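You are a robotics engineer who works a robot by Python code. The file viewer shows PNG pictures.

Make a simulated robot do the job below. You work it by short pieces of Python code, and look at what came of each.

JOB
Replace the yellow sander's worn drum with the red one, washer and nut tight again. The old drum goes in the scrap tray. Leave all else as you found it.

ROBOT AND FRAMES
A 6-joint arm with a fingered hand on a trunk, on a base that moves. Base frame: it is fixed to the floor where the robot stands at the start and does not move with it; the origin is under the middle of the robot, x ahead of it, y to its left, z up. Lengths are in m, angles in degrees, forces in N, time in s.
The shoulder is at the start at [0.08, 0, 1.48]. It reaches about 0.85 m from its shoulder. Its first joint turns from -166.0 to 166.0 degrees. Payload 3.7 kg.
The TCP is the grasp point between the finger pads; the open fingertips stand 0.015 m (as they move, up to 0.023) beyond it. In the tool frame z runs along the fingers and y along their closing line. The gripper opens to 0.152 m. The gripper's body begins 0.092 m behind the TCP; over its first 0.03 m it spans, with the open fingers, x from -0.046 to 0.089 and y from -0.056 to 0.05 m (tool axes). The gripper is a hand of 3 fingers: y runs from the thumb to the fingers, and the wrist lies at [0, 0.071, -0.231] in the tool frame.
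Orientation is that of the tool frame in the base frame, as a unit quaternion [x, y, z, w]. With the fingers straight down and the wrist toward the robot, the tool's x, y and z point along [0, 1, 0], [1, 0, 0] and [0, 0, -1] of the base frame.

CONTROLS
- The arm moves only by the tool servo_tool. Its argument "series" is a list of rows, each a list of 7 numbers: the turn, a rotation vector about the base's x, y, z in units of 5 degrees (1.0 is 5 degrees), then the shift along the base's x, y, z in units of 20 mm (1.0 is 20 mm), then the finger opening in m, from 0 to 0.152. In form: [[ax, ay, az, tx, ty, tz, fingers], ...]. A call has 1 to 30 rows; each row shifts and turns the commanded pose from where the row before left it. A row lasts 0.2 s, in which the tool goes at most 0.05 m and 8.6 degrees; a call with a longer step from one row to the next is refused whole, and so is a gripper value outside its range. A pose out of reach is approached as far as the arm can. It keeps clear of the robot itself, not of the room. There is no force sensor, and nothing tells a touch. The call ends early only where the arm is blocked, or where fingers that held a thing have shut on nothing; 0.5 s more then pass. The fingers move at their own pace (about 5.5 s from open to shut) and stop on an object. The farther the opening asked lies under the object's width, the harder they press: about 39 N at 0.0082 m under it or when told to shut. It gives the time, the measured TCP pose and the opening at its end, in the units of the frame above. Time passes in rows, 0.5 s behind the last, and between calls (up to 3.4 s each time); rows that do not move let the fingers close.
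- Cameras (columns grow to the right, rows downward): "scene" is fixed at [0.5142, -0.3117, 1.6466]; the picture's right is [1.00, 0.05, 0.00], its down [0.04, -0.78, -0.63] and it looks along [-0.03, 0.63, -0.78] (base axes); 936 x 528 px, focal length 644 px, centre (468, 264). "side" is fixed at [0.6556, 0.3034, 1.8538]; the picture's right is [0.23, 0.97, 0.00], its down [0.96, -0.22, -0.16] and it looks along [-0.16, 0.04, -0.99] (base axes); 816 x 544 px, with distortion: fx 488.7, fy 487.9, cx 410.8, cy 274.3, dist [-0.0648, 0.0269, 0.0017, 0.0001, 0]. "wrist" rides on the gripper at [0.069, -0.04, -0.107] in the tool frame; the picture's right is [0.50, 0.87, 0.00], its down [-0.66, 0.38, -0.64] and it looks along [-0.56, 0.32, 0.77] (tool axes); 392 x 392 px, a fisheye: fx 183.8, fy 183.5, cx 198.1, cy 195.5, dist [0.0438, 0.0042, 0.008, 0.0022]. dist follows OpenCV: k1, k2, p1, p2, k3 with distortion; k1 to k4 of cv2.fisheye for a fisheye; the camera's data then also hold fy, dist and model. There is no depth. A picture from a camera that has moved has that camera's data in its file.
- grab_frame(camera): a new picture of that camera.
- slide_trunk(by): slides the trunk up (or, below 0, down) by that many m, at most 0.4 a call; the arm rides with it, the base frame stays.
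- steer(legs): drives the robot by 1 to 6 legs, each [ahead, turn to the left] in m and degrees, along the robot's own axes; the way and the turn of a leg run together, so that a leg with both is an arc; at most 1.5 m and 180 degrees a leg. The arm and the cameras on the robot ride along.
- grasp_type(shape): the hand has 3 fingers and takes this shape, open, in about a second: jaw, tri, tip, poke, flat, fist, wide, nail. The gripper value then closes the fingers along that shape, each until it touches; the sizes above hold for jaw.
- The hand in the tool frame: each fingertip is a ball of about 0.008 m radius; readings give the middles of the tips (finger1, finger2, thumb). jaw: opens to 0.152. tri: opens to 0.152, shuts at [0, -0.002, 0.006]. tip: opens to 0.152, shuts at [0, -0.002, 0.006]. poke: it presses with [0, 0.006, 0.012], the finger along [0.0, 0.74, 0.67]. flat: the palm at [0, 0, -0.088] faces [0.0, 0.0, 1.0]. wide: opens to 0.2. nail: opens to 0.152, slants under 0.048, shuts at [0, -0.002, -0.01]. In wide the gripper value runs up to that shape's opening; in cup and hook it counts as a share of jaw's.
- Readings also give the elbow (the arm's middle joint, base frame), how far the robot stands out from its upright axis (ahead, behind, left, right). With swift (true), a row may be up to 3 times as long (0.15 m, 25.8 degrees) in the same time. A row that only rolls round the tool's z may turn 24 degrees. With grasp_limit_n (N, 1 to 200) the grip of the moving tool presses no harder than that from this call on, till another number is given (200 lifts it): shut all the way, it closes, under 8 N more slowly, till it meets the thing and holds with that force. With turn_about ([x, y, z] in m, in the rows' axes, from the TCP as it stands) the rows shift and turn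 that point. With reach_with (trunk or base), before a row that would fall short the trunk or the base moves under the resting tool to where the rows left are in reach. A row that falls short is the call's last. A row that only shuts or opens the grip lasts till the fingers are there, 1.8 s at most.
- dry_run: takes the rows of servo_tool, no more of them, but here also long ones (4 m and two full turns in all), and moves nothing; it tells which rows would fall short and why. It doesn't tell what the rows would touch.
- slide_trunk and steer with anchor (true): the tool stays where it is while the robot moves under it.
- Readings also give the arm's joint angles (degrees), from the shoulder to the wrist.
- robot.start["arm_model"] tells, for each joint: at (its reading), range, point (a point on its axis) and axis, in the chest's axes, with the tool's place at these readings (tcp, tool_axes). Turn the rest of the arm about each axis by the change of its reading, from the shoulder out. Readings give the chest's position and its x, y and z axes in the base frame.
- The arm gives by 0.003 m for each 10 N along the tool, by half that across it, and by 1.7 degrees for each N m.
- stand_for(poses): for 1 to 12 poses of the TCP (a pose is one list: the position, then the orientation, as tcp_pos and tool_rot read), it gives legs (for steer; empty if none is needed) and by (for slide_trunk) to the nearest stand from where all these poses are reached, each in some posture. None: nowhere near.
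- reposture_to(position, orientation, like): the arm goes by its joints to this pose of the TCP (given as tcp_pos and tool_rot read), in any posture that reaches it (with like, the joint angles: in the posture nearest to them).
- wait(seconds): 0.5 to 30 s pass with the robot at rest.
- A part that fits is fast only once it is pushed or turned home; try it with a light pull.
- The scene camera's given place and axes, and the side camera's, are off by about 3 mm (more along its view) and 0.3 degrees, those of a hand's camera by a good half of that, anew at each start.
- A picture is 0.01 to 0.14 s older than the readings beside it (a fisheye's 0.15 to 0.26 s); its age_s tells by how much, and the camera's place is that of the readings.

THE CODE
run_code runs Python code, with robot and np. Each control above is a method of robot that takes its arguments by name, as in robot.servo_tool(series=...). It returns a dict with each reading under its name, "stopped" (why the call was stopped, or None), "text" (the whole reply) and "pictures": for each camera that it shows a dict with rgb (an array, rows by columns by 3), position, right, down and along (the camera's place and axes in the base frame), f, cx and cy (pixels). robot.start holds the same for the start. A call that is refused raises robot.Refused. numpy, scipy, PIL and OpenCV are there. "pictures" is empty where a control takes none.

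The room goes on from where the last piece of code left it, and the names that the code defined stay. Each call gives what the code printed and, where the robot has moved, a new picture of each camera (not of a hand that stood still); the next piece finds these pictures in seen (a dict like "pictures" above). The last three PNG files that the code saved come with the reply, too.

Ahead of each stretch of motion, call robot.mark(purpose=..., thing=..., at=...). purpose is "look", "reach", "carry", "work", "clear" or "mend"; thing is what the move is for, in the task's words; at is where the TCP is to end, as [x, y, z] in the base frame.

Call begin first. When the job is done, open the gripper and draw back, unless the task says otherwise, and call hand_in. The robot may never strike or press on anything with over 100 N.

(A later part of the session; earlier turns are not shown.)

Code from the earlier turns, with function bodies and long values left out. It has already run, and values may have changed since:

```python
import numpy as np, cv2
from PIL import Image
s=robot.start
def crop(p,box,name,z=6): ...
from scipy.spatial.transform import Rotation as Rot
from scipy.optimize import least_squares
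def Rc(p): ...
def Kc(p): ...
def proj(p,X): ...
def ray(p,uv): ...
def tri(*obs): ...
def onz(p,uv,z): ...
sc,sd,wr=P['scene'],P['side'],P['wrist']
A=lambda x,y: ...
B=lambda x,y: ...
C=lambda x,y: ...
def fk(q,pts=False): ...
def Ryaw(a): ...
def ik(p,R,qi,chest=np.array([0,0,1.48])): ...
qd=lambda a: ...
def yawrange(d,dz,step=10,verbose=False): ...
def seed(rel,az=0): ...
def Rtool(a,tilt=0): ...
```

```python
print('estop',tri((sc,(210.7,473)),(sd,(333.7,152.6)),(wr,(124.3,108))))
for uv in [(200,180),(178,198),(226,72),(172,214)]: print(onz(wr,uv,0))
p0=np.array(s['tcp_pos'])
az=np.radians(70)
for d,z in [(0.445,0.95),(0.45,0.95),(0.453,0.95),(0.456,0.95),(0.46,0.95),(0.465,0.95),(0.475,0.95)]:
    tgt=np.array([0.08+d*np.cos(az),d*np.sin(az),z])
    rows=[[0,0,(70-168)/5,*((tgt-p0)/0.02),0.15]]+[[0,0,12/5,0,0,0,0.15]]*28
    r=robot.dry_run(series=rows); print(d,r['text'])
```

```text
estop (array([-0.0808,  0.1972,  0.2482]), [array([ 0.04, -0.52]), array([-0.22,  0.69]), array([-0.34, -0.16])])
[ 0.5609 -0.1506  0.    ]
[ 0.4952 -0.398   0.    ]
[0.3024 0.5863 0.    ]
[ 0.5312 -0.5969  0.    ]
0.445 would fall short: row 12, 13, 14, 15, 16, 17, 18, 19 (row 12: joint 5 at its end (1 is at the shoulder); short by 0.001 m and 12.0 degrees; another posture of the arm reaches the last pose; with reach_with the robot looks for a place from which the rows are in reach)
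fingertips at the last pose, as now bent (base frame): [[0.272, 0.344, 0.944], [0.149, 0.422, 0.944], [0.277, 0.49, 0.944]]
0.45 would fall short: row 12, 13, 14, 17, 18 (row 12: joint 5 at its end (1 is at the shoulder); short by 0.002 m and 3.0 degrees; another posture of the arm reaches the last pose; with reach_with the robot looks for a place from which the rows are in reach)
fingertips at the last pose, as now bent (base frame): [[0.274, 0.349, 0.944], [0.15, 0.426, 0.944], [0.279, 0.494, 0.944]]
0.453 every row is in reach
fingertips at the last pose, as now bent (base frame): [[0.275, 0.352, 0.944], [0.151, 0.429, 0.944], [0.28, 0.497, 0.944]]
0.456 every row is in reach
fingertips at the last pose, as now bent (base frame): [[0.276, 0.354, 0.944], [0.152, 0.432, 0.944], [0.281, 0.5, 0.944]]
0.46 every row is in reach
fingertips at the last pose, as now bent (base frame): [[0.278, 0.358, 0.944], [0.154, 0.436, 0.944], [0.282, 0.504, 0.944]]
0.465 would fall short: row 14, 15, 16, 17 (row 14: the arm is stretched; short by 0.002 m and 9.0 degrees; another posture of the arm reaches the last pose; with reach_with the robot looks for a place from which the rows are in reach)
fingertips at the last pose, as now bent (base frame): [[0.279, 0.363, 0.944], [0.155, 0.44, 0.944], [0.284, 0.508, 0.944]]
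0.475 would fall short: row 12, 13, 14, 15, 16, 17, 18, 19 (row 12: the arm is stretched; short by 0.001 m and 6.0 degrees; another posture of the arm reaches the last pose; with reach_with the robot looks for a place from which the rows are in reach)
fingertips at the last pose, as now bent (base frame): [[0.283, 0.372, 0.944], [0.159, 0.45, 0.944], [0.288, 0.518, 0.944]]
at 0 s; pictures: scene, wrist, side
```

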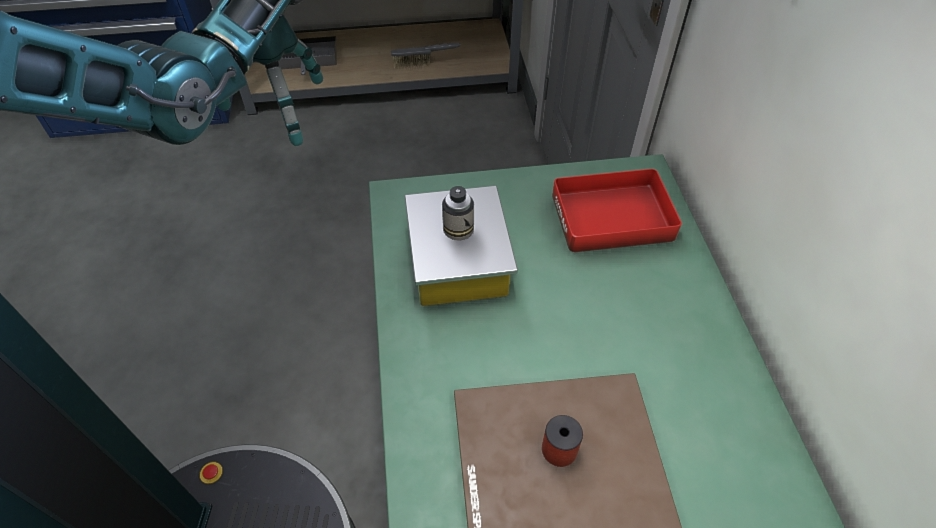

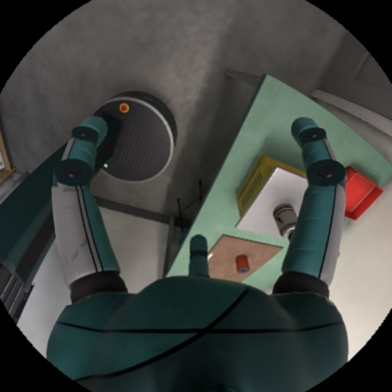

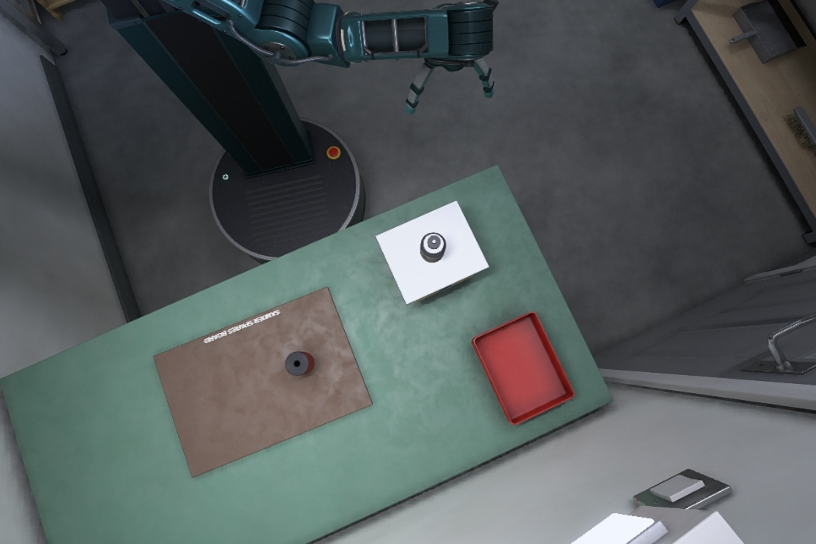

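```python
def grab(cam,n=6):
    ims=[]
    for i in range(n):
        r=robot.grab_frame(camera=cam); p=r['pictures'][cam]; ims.append(p['rgb'].astype(float))
    p=dict(p); p['fl']=np.mean(ims,0); p['rgb']=np.clip(p['fl']+.5,0,255).astype(np.uint8); return p
sc0=grab('scene',8); sd0=grab('side',8); wr0=grab('wrist',8)
def zoom(p,box,name,z=10,gamma=1.0,over=None,interp=cv2.INTER_CUBIC):
    im=p.get('fl',p['rgb']).astype(np.float32)[box[1]:box[3],box[0]:box[2]]
    im=cv2.resize(im,None,fx=z,fy=z,interpolation=interp)
    im=(np.clip(im/255,0,1)**gamma*255).astype(np.uint8).copy()
    if over is not None:
        cols=[(255,0,0),(0,255,0),(0,128,255),(255,255,0),(255,0,255),(0,255,255)]
        for i,X in enumerate(over):
            for u in (proj(p,X)-box[:2])*z: cv2.circle(im,(int(u[0]),int(u[1])),1 if len(np.atleast_2d(X))>5 else 3,cols[i%6],-1)
    if name: Image.fromarray(im).save(name)
    return im
zoom(sc0,(432,180,486,245),'a.png',16,0.7)
zoom(sd0,(412,226,454,268),'b.png',22,0.8)
zoom(sc0,(438,183,478,220),'c.png',26,0.8,interp=cv2.INTER_NEAREST)
```

```text
at 0 s; pictures: a.png, b.png, c.png
```

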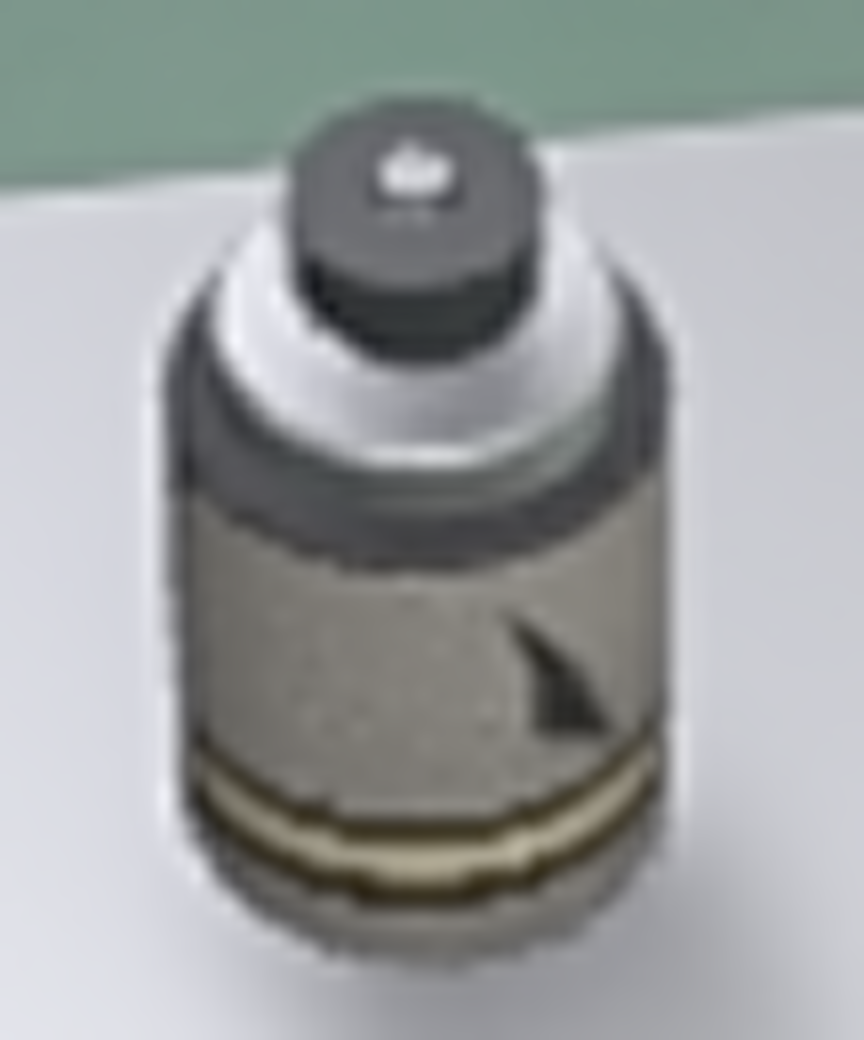

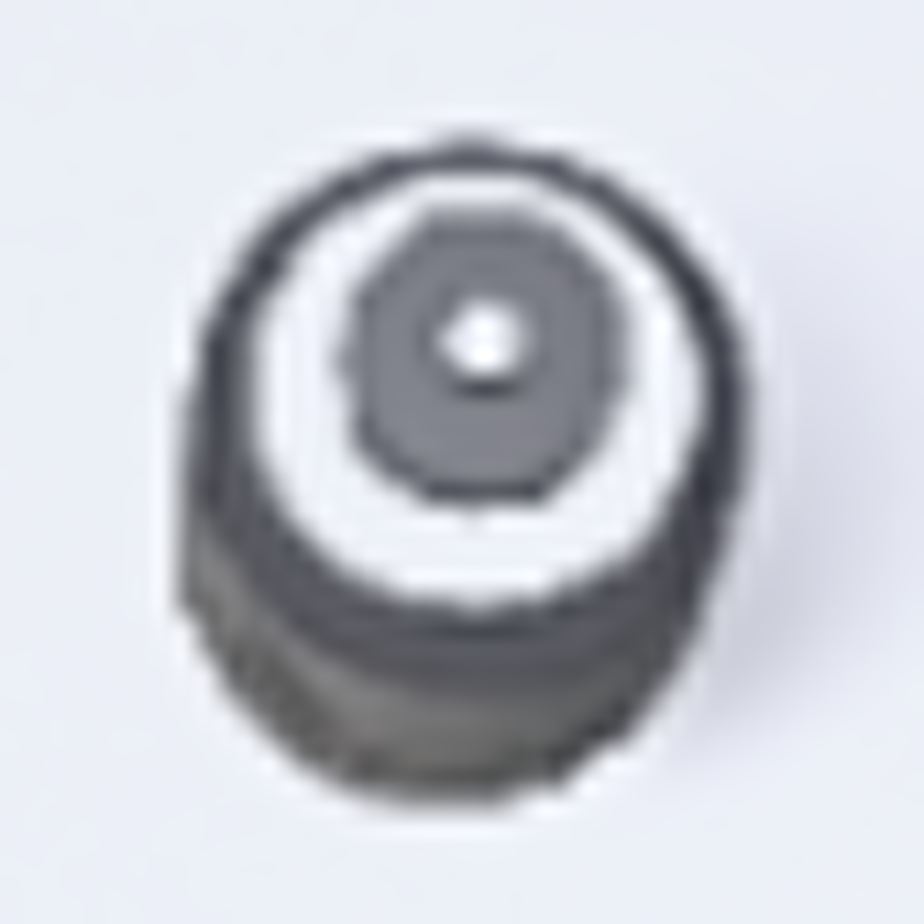

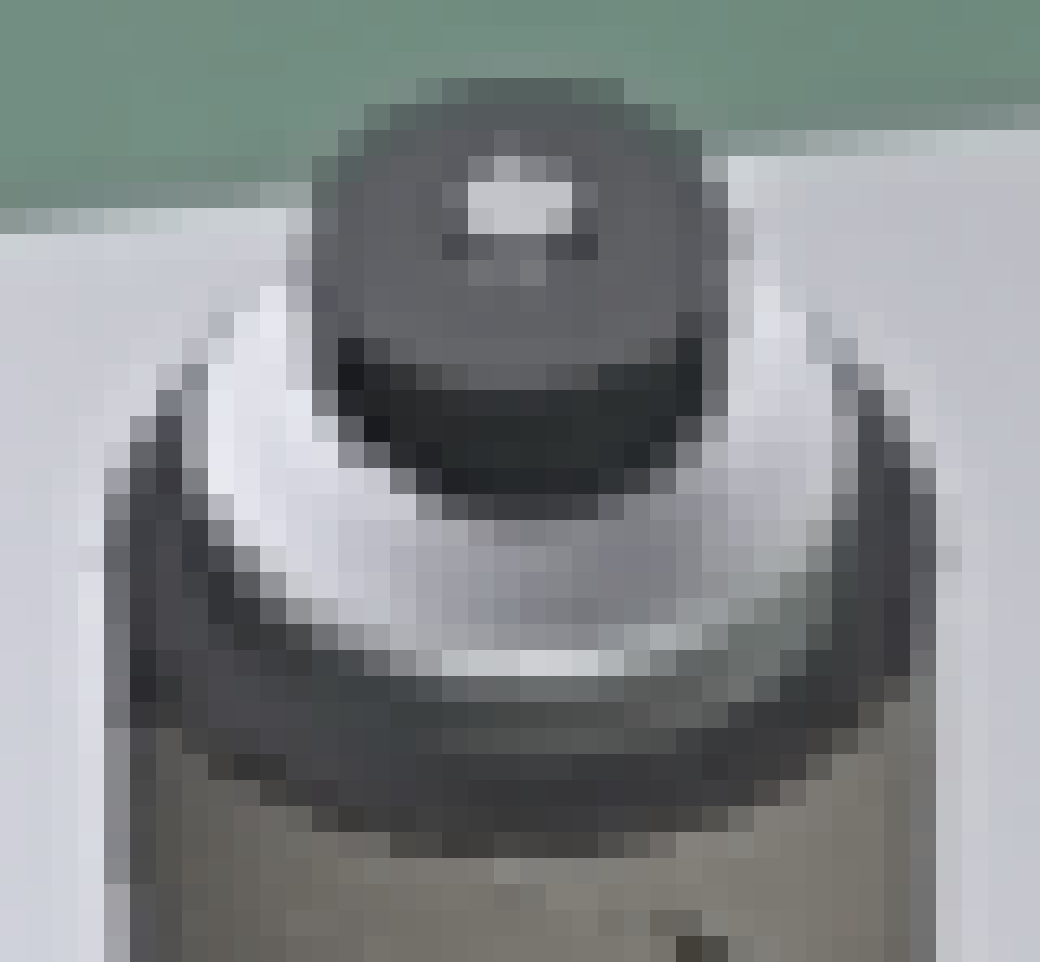

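```python
def tips(r):
    R=Rot.from_quat(r['tool_rot']).as_matrix()
    return np.array(r['tcp_pos'])+np.array(r['fingertips'])@R.T
def ball(p,c,rad=0.008,n=24):
    d=c-p['position'];d/=np.linalg.norm(d);u=np.cross(d,[0.3,0.2,1]);u/=np.linalg.norm(u);v=np.cross(d,u)
    t=np.linspace(0,2*np.pi,n,endpoint=False)[:,None]
    return c+rad*(u*np.cos(t)+v*np.sin(t))
def circ(c,rad,n=48):
    t=np.linspace(0,2*np.pi,n,endpoint=False)
    return np.array(c)+rad*np.c_[np.cos(t),np.sin(t),0*t]
tp=tips(s)
zoom(sc0,(210,50,335,155),'a.png',9,0.7,[ball(sc0,t) for t in tp])
zoom(sd0,(395,65,505,125),'b.png',10,0.6,[ball(sd0,t) for t in tp])
zoom(wr0,(60,100,340,280),'c.png',4,0.7,[ball(wr0,t) for t in tp])
```

```text
at 0 s; pictures: a.png, b.png, c.png
```

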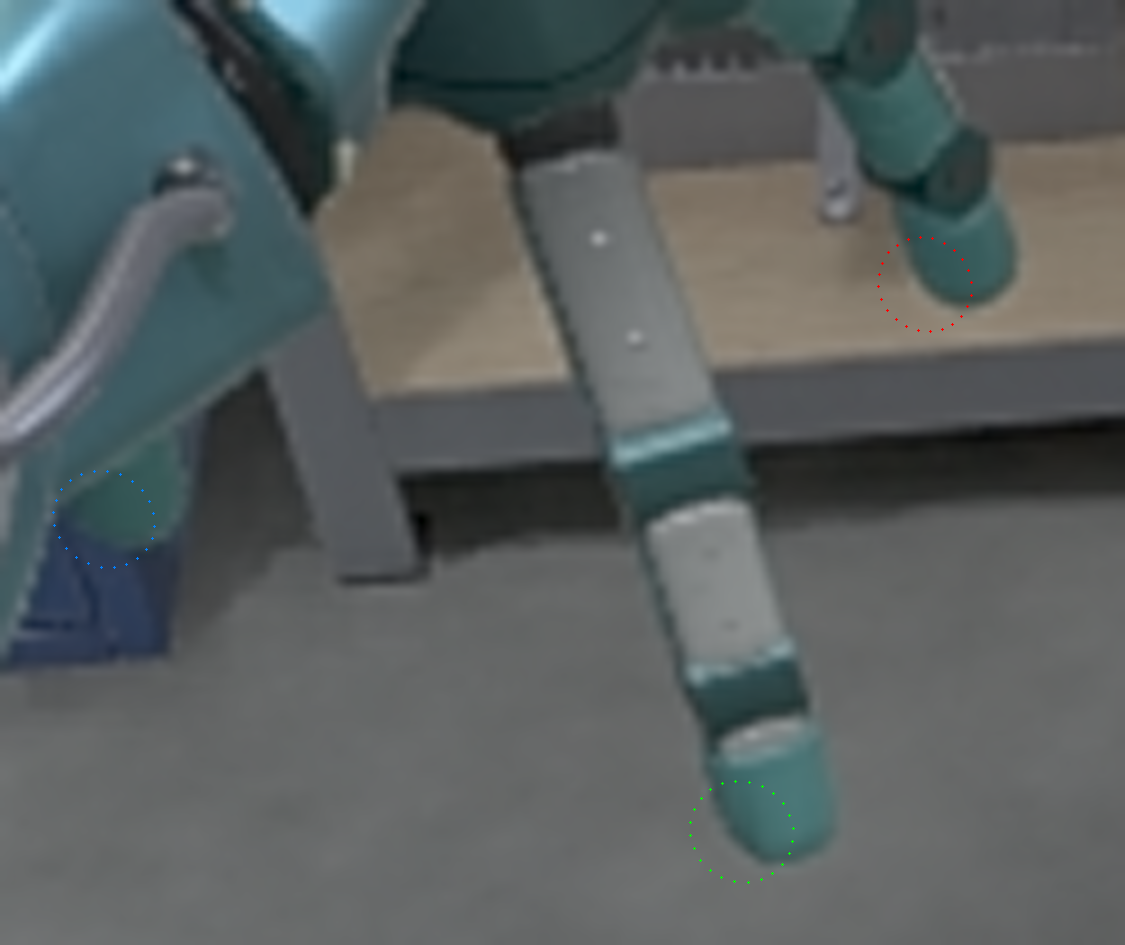

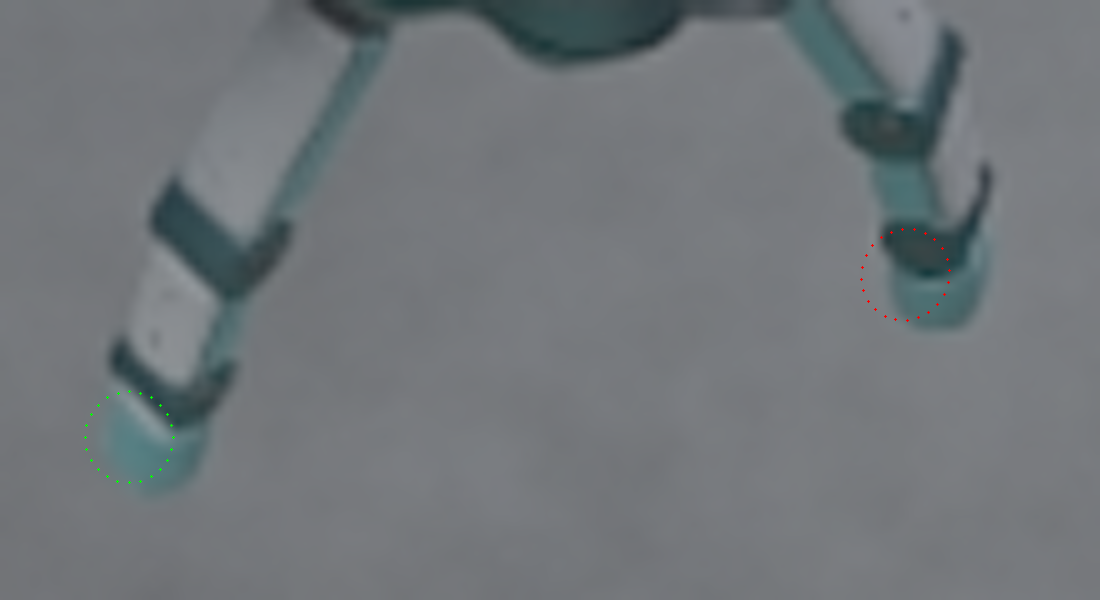

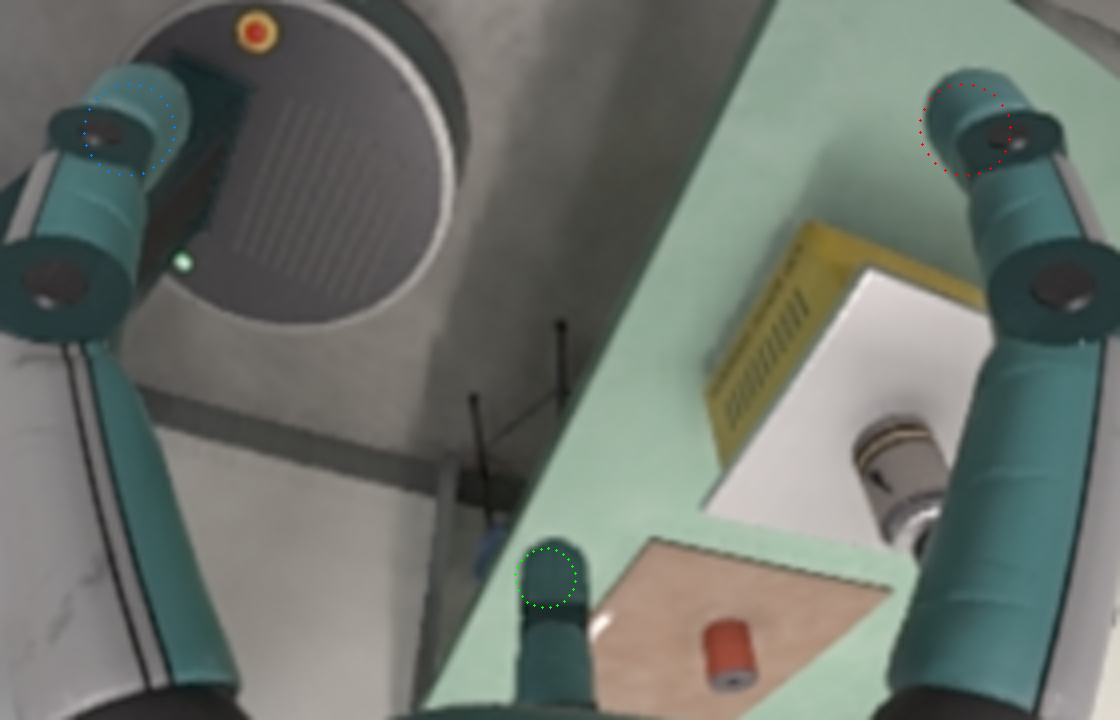

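```python
CAL={k:np.zeros(6) for k in('scene','side','wrist')}
def kind(p): return {None:'scene','radial':'side','fisheye':'wrist'}[p.get('model')]
def cor(p,c=None):
    c=CAL[kind(p)] if c is None else c
    R=Rc(p); q=dict(p); q['position']=p['position']+c[:3]@R
    R2=Rot.from_rotvec(c[3:]).as_matrix()@R
    q['right'],q['down'],q['along']=R2
    return q
PRI={'scene':np.r_[.003,.003,.006,[np.radians(.3)]*3],'side':np.r_[.003,.003,.006,[np.radians(.3)]*3],'wrist':np.r_[.0018,.0018,.003,[np.radians(.23)]*3]}
known=[(sc0,tp[0],(210+964/9,50+250/9),.7),(sc0,tp[1],(210+780/9,50+806/9),.7),(sc0,tp[2],(210+128/9,50+494/9),1),
       (sd0,tp[0],(395+937/10,65+282/10),.7),(sd0,tp[1],(395+154/10,65+444/10),.7),
       (wr0,tp[0],(60+975/4,100+121/4),1.2),(wr0,tp[2],(60+137/4,100+115/4),1.2),(wr0,tp[1],(60+553/4,100+571/4),1.)]
PTS={'c1':[(sc0,A(107,177)),(sd0,B(641,73)),(wr0,C(402,190))],
 'c2':[(sc0,A(742,111)),(sd0,B(869,538))],'c3':[(sc0,A(890,697)),(sd0,B(292,800))],
 'c4':[(sc0,A(182,787)),(sd0,B(74,324)),(wr0,C(110,612))],
 'table1':[(sc0,(370,182)),(sd0,(497.7,165)),(wr0,(803/3,224/3))],'table2':[(sc0,(663,154.5)),(sd0,(612,401))],
 'board1':[(sc0,(454.5,390.5)),(sd0,(328.5,287.5)),(wr0,C(20,664))],'board2':[(sc0,(635,373.5)),(sd0,(372.5,404)),(wr0,C(445,756))],
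 'red':[(sc0,(564.3,432.2)),(sd0,(297,363.6)),(wr0,C(163,910))],
 'estop':[(sc0,(210.7,473)),(sd0,(333.7,152.6)),(wr0,(124.3,108))],
 'spindle':[(sc0,(438+520/26,183+200/26)),(sd0,(412+484/22,226+340/22))]}
LEVEL=[['c1','c2','c3','c4'],['table1','table2'],['board1','board2']]
def BA():
    names=list(PTS); X0=np.array([tri(*[(cor(p),uv) for p,uv in PTS[n]])[0] for n in names])
    ks=list(CAL)
    def f(x):
        c={k:x[6*i:6*i+6] for i,k in enumerate(ks)}; X=dict(zip(names,x[18:].reshape(-1,3)))
        r=[c[k]/PRI[k] for k in ks]
        for p,Xk,uv,sg in known: r.append((proj(cor(p,c[kind(p)]),Xk)[0]-uv)/sg)
        for n in names:
            for p,uv in PTS[n]: r.append((proj(cor(p,c[kind(p)]),X[n])[0]-uv)/0.5)
        for L in LEVEL:
            z=np.array([X[n][2] for n in L]); r.append((z-z.mean())/0.0003)
        return np.concatenate(r)
    r=least_squares(f,np.r_[np.concatenate([CAL[k] for k in ks]),X0.ravel()],x_scale=1e-3)
    for i,k in enumerate(ks): CAL[k]=r.x[6*i:6*i+6]; print(k,CAL[k][:3]*1000,np.degrees(CAL[k][3:]))
    sd_=np.sqrt(np.diag(np.linalg.inv(r.jac.T@r.jac)))[18:].reshape(-1,3)
    X=dict(zip(names,r.x[18:].reshape(-1,3)))
    for n,e in zip(names,sd_): print(n,X[n],(e*1000).round(1),[tuple((proj(cor(p),X[n])[0]-uv).round(1).tolist()) for p,uv in PTS[n]])
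    print('rms',np.sqrt(np.mean(r.fun**2)),[tuple((proj(cor(p),Xk)[0]-uv).round(1).tolist()) for p,Xk,uv,sg in known])
    return X
X=BA()
```

```text
scene [-2.8538  0.9956  5.8857] [0.1368 0.2391 0.0849]
side [-0.4671 -0.9975  0.8846] [-0.0094  0.2609  0.0729]
wrist [-1.16    1.7736  0.1864] [0.0966 0.221  0.2075]
c1 [0.3607 0.4664 0.8566] [1.  1.  1.3] [(-0.0, 0.2), (0.1, 0.2), (-0.1, -0.2)]
c2 [0.5151 0.4977 0.8565] [1.4 1.4 1.3] [(-0.0, 0.0), (0.0, 0.0)]
c3 [0.5526 0.3141 0.8565] [1.5 1.4 1.3] [(-0.0, 0.2), (0.2, -0.0)]
c4 [0.3983 0.2822 0.8564] [1.1 1.2 1.3] [(-0.0, -0.3), (0.1, 0.0), (-0.2, 0.6)]
table1 [0.2681 0.5981 0.7576] [1.  1.3 2.2] [(-0.1, -0.2), (-0.3, 0.3), (0.1, -0.2)]
table2 [0.8532 0.7075 0.7576] [2.8 2.6 2.2] [(0.0, 0.0), (0.0, -0.1)]
board1 [0.4648 0.1506 0.7636] [1.5 1.7 2.1] [(0.3, -0.1), (-0.4, -0.6), (0.3, -0.1)]
board2 [0.7393 0.1936 0.7637] [2.3 1.9 2.1] [(-0.2, 0.1), (0.1, 0.3), (-0.1, -0.2)]
red [0.6191 0.064  0.8246] [1.9 2.  2.3] [(-0.0, 0.1), (0.2, -0.0), (0.1, 0.2)]
estop [-0.0849  0.1903  0.2507] [2.9 2.2 5.9] [(0.2, 0.0), (0.0, 0.0), (-0.5, -0.0)]
spindle [0.4571 0.3899 0.9486] [1.2 1.4 1.9] [(-0.1, -0.0), (0.0, 0.1)]
rms 0.44217115022644865 [(-0.4, 0.5), (-0.4, -0.3), (0.9, -0.5), (-0.4, -0.3), (0.2, -0.2), (-0.2, -0.0), (0.6, 0.6), (-0.3, -0.0)]
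at 0 s; pictures: none, as the robot has not moved
```

```python
robot.mark(purpose="reach",thing="nut",at=[0.457,0.390,0.946])
r=robot.steer(legs=[[0.19,-8]])
print(r['text'])
last=r
```

```text
clock: 1.8
tcp_pos: [0.4306, 0.43, 1.0398]
tool_rot: [0.754, 0.657, 0.001, 0.001]
opening: 0.1517
shape: jaw
fingertips: [[0.0727, 0.0418, 0.006], [-0.0734, 0.0415, 0.0066], [0.0003, -0.0839, 0.0061]]
joint angles: [-69.7, 38.8, 0.0, 66.2, 41.5, -114.4, 84.3]
elbow: [0.3812, 0.1866, 1.237]
trunk travel left (down, up): [-0.84, 0.0]
robot x, y, heading: [0.1855, -0.0148, -7.7]
stands out: [0.305, 0.268, 0.568, 0.304]
chest position: [0.1826, -0.0109, 1.4801]
chest axes: [[0.9905, -0.1377, 0.0038], [0.1377, 0.9905, -0.0004], [-0.0038, 0.0009, 1.0]]
at 2 s; pictures: scene, wrist, side
```

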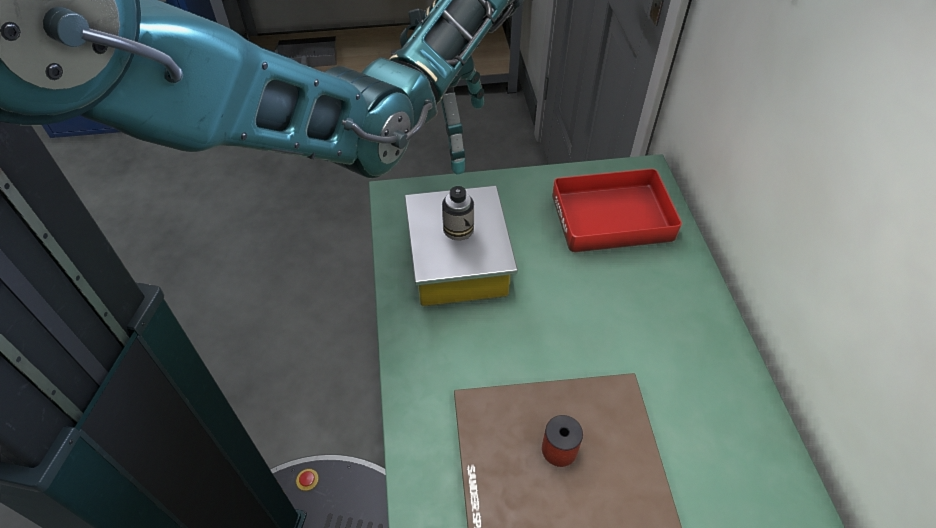

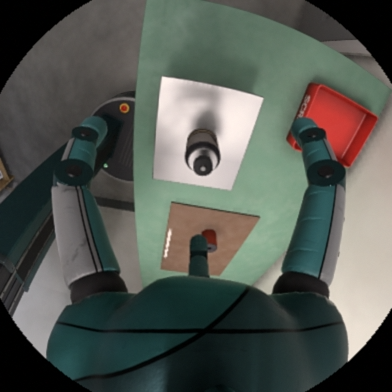

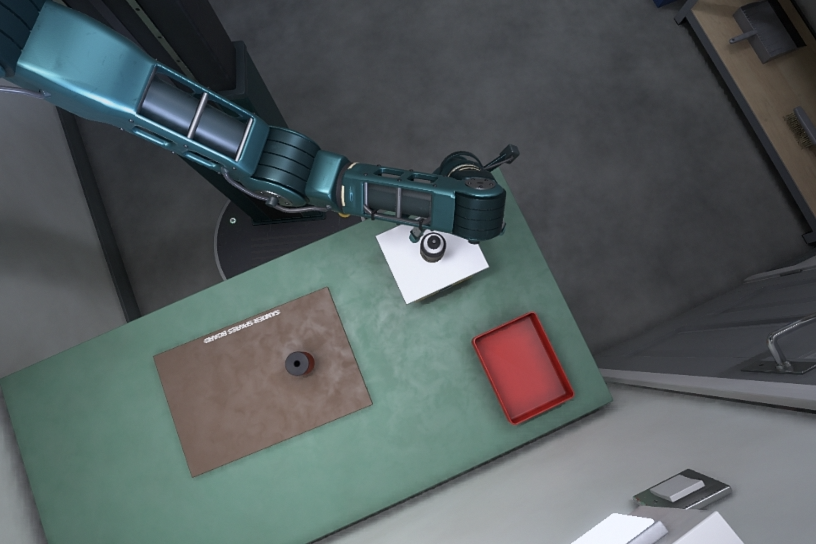

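```python
r=robot.grab_frame(camera='wrist'); print(r['text']); print(r.keys())
sc1=grab('scene',4); sd1=grab('side',4); wr1=grab('wrist',6)
print({k:v for k,v in wr1.items() if k not in('rgb','fl')})
print({k:v for k,v in seen['wrist'].items() if k not in('rgb','fl')})
zoom(cor(wr1),(140,65,280,230),'a.png',7,0.9,[np.array([X[n]]) for n in X])
zoom(cor(wr1),(175,120,230,185),'b.png',16,0.7,[np.array([X['spindle']])])
tp1=tips(last)
zoom(cor(sc1),(400,70,510,210),'c.png',8,0.7,[ball(sc1,t) for t in tp1])
```

```text
taken
dict_keys(['stopped', 'text', 'taken', 'pictures'])
{'position': array([0.401 , 0.5041, 1.1456]), 'right': array([0.9264, 0.3766, 0.0027]), 'down': array([ 0.2863, -0.7088,  0.6447]), 'along': array([ 0.2447, -0.5965, -0.7644]), 'f': 183.8, 'cx': 198.1, 'cy': 195.5, 'fy': 183.5, 'dist': array([0.0438, 0.0042, 0.008 , 0.0022]), 'model': 'fisheye', 'age_s': 0.208}
{'position': array([0.401 , 0.5041, 1.1456]), 'right': array([0.9264, 0.3766, 0.0027]), 'down': array([ 0.2863, -0.7088,  0.6447]), 'along': array([ 0.2447, -0.5965, -0.7644]), 'f': 183.8, 'cx': 198.1, 'cy': 195.5, 'fy': 183.5, 'dist': array([0.0438, 0.0042, 0.008 , 0.0022]), 'model': 'fisheye', 'age_s': 0.208}
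at 2 s; pictures: a.png, b.png, c.png
```

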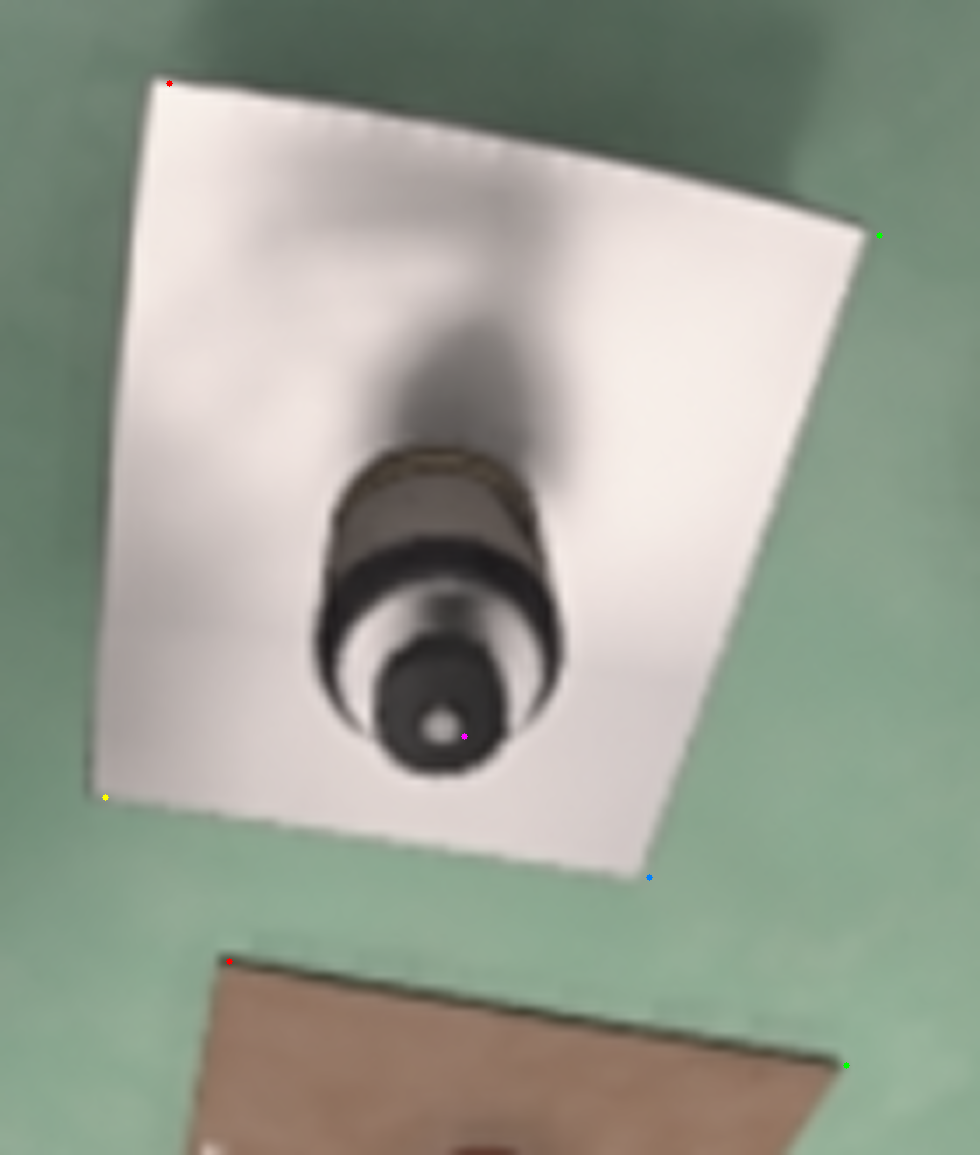

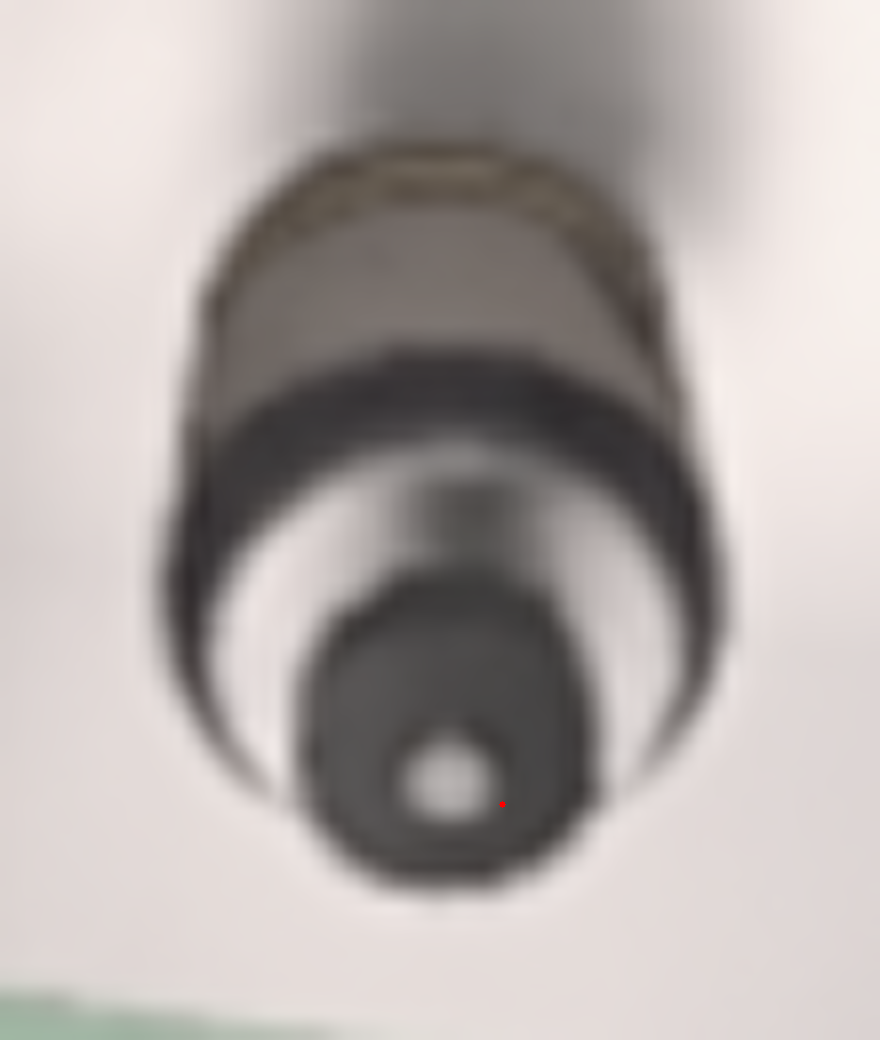

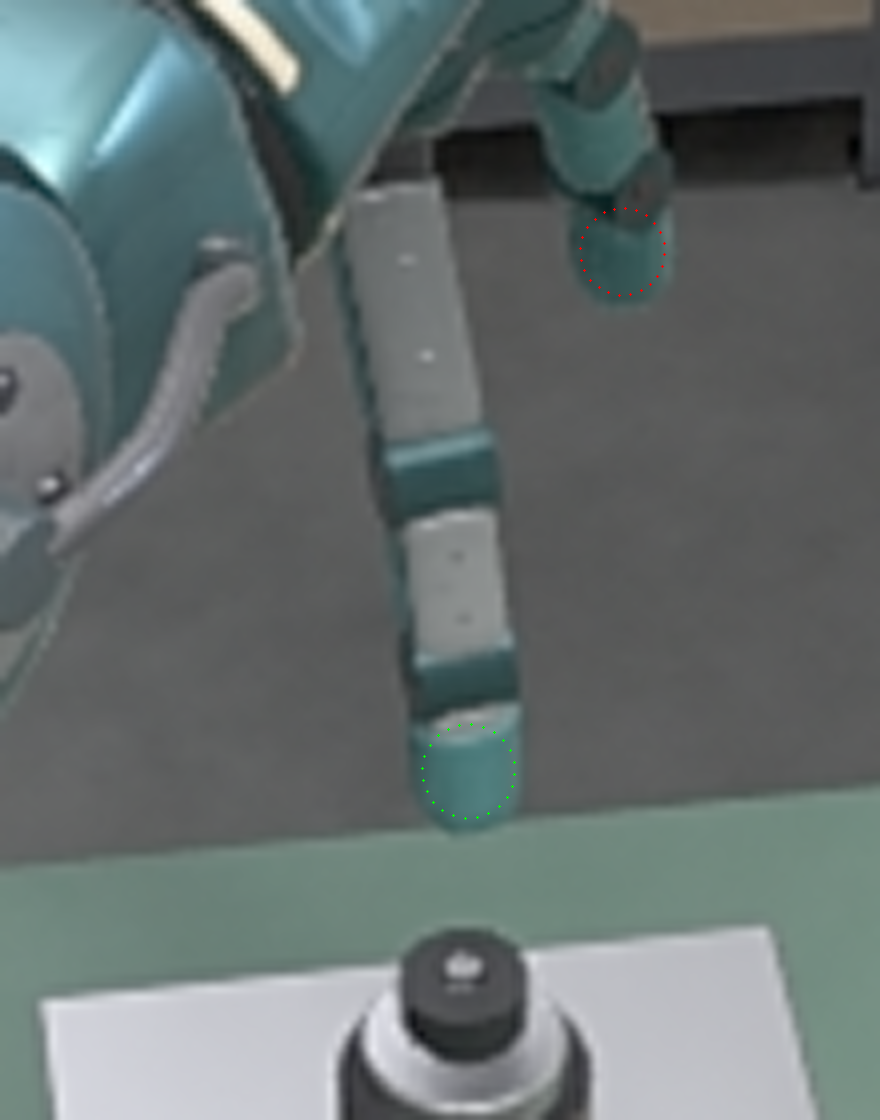

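```python
last=robot.wait(seconds=1.0); print(last['text'])
sc1=grab('scene',4); sd1=grab('side',4); wr1=grab('wrist',6)
print({k:v for k,v in wr1.items() if k not in('rgb','fl')})
zoom(cor(wr1),(140,65,280,230),'a.png',7,0.9,[np.array([X[n]]) for n in X])
zoom(cor(wr1),(175,120,230,185),'b.png',16,0.7,[np.array([X['spindle']])])
tp1=tips(last)
zoom(cor(sc1),(400,70,510,210),'c.png',8,0.7,[ball(sc1,t) for t in tp1])
```

```text
clock: 2.8
tcp_pos: [0.4351, 0.4304, 1.038]
tool_rot: [0.754, 0.657, 0.0, 0.0]
opening: 0.1517
shape: jaw
fingertips: [[0.0727, 0.0418, 0.006], [-0.0734, 0.0415, 0.0066], [0.0003, -0.0839, 0.0061]]
joint angles: [-69.7, 38.8, 0.0, 66.2, 41.4, -114.4, 84.3]
elbow: [0.3812, 0.1866, 1.237]
trunk travel left (down, up): [-0.84, 0.0]
robot x, y, heading: [0.1857, -0.0149, -7.7]
stands out: [0.31, 0.268, 0.568, 0.304]
chest position: [0.1889, -0.0129, 1.4794]
chest axes: [[0.9905, -0.1376, -0.0006], [0.1376, 0.9905, -0.0002], [0.0007, 0.0001, 1.0]]
{'position': array([0.4051, 0.502 , 1.1464]), 'right': array([0.9265, 0.3764, 0.0003]), 'down': array([ 0.288 , -0.7092,  0.6435]), 'along': array([ 0.2424, -0.5961, -0.7655]), 'f': 183.8, 'cx': 198.1, 'cy': 195.5, 'fy': 183.5, 'dist': array([0.0438, 0.0042, 0.008 , 0.0022]), 'model': 'fisheye', 'age_s': 0.207}
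at 3 s; pictures: scene, wrist, side, a.png, b.png, c.png
```

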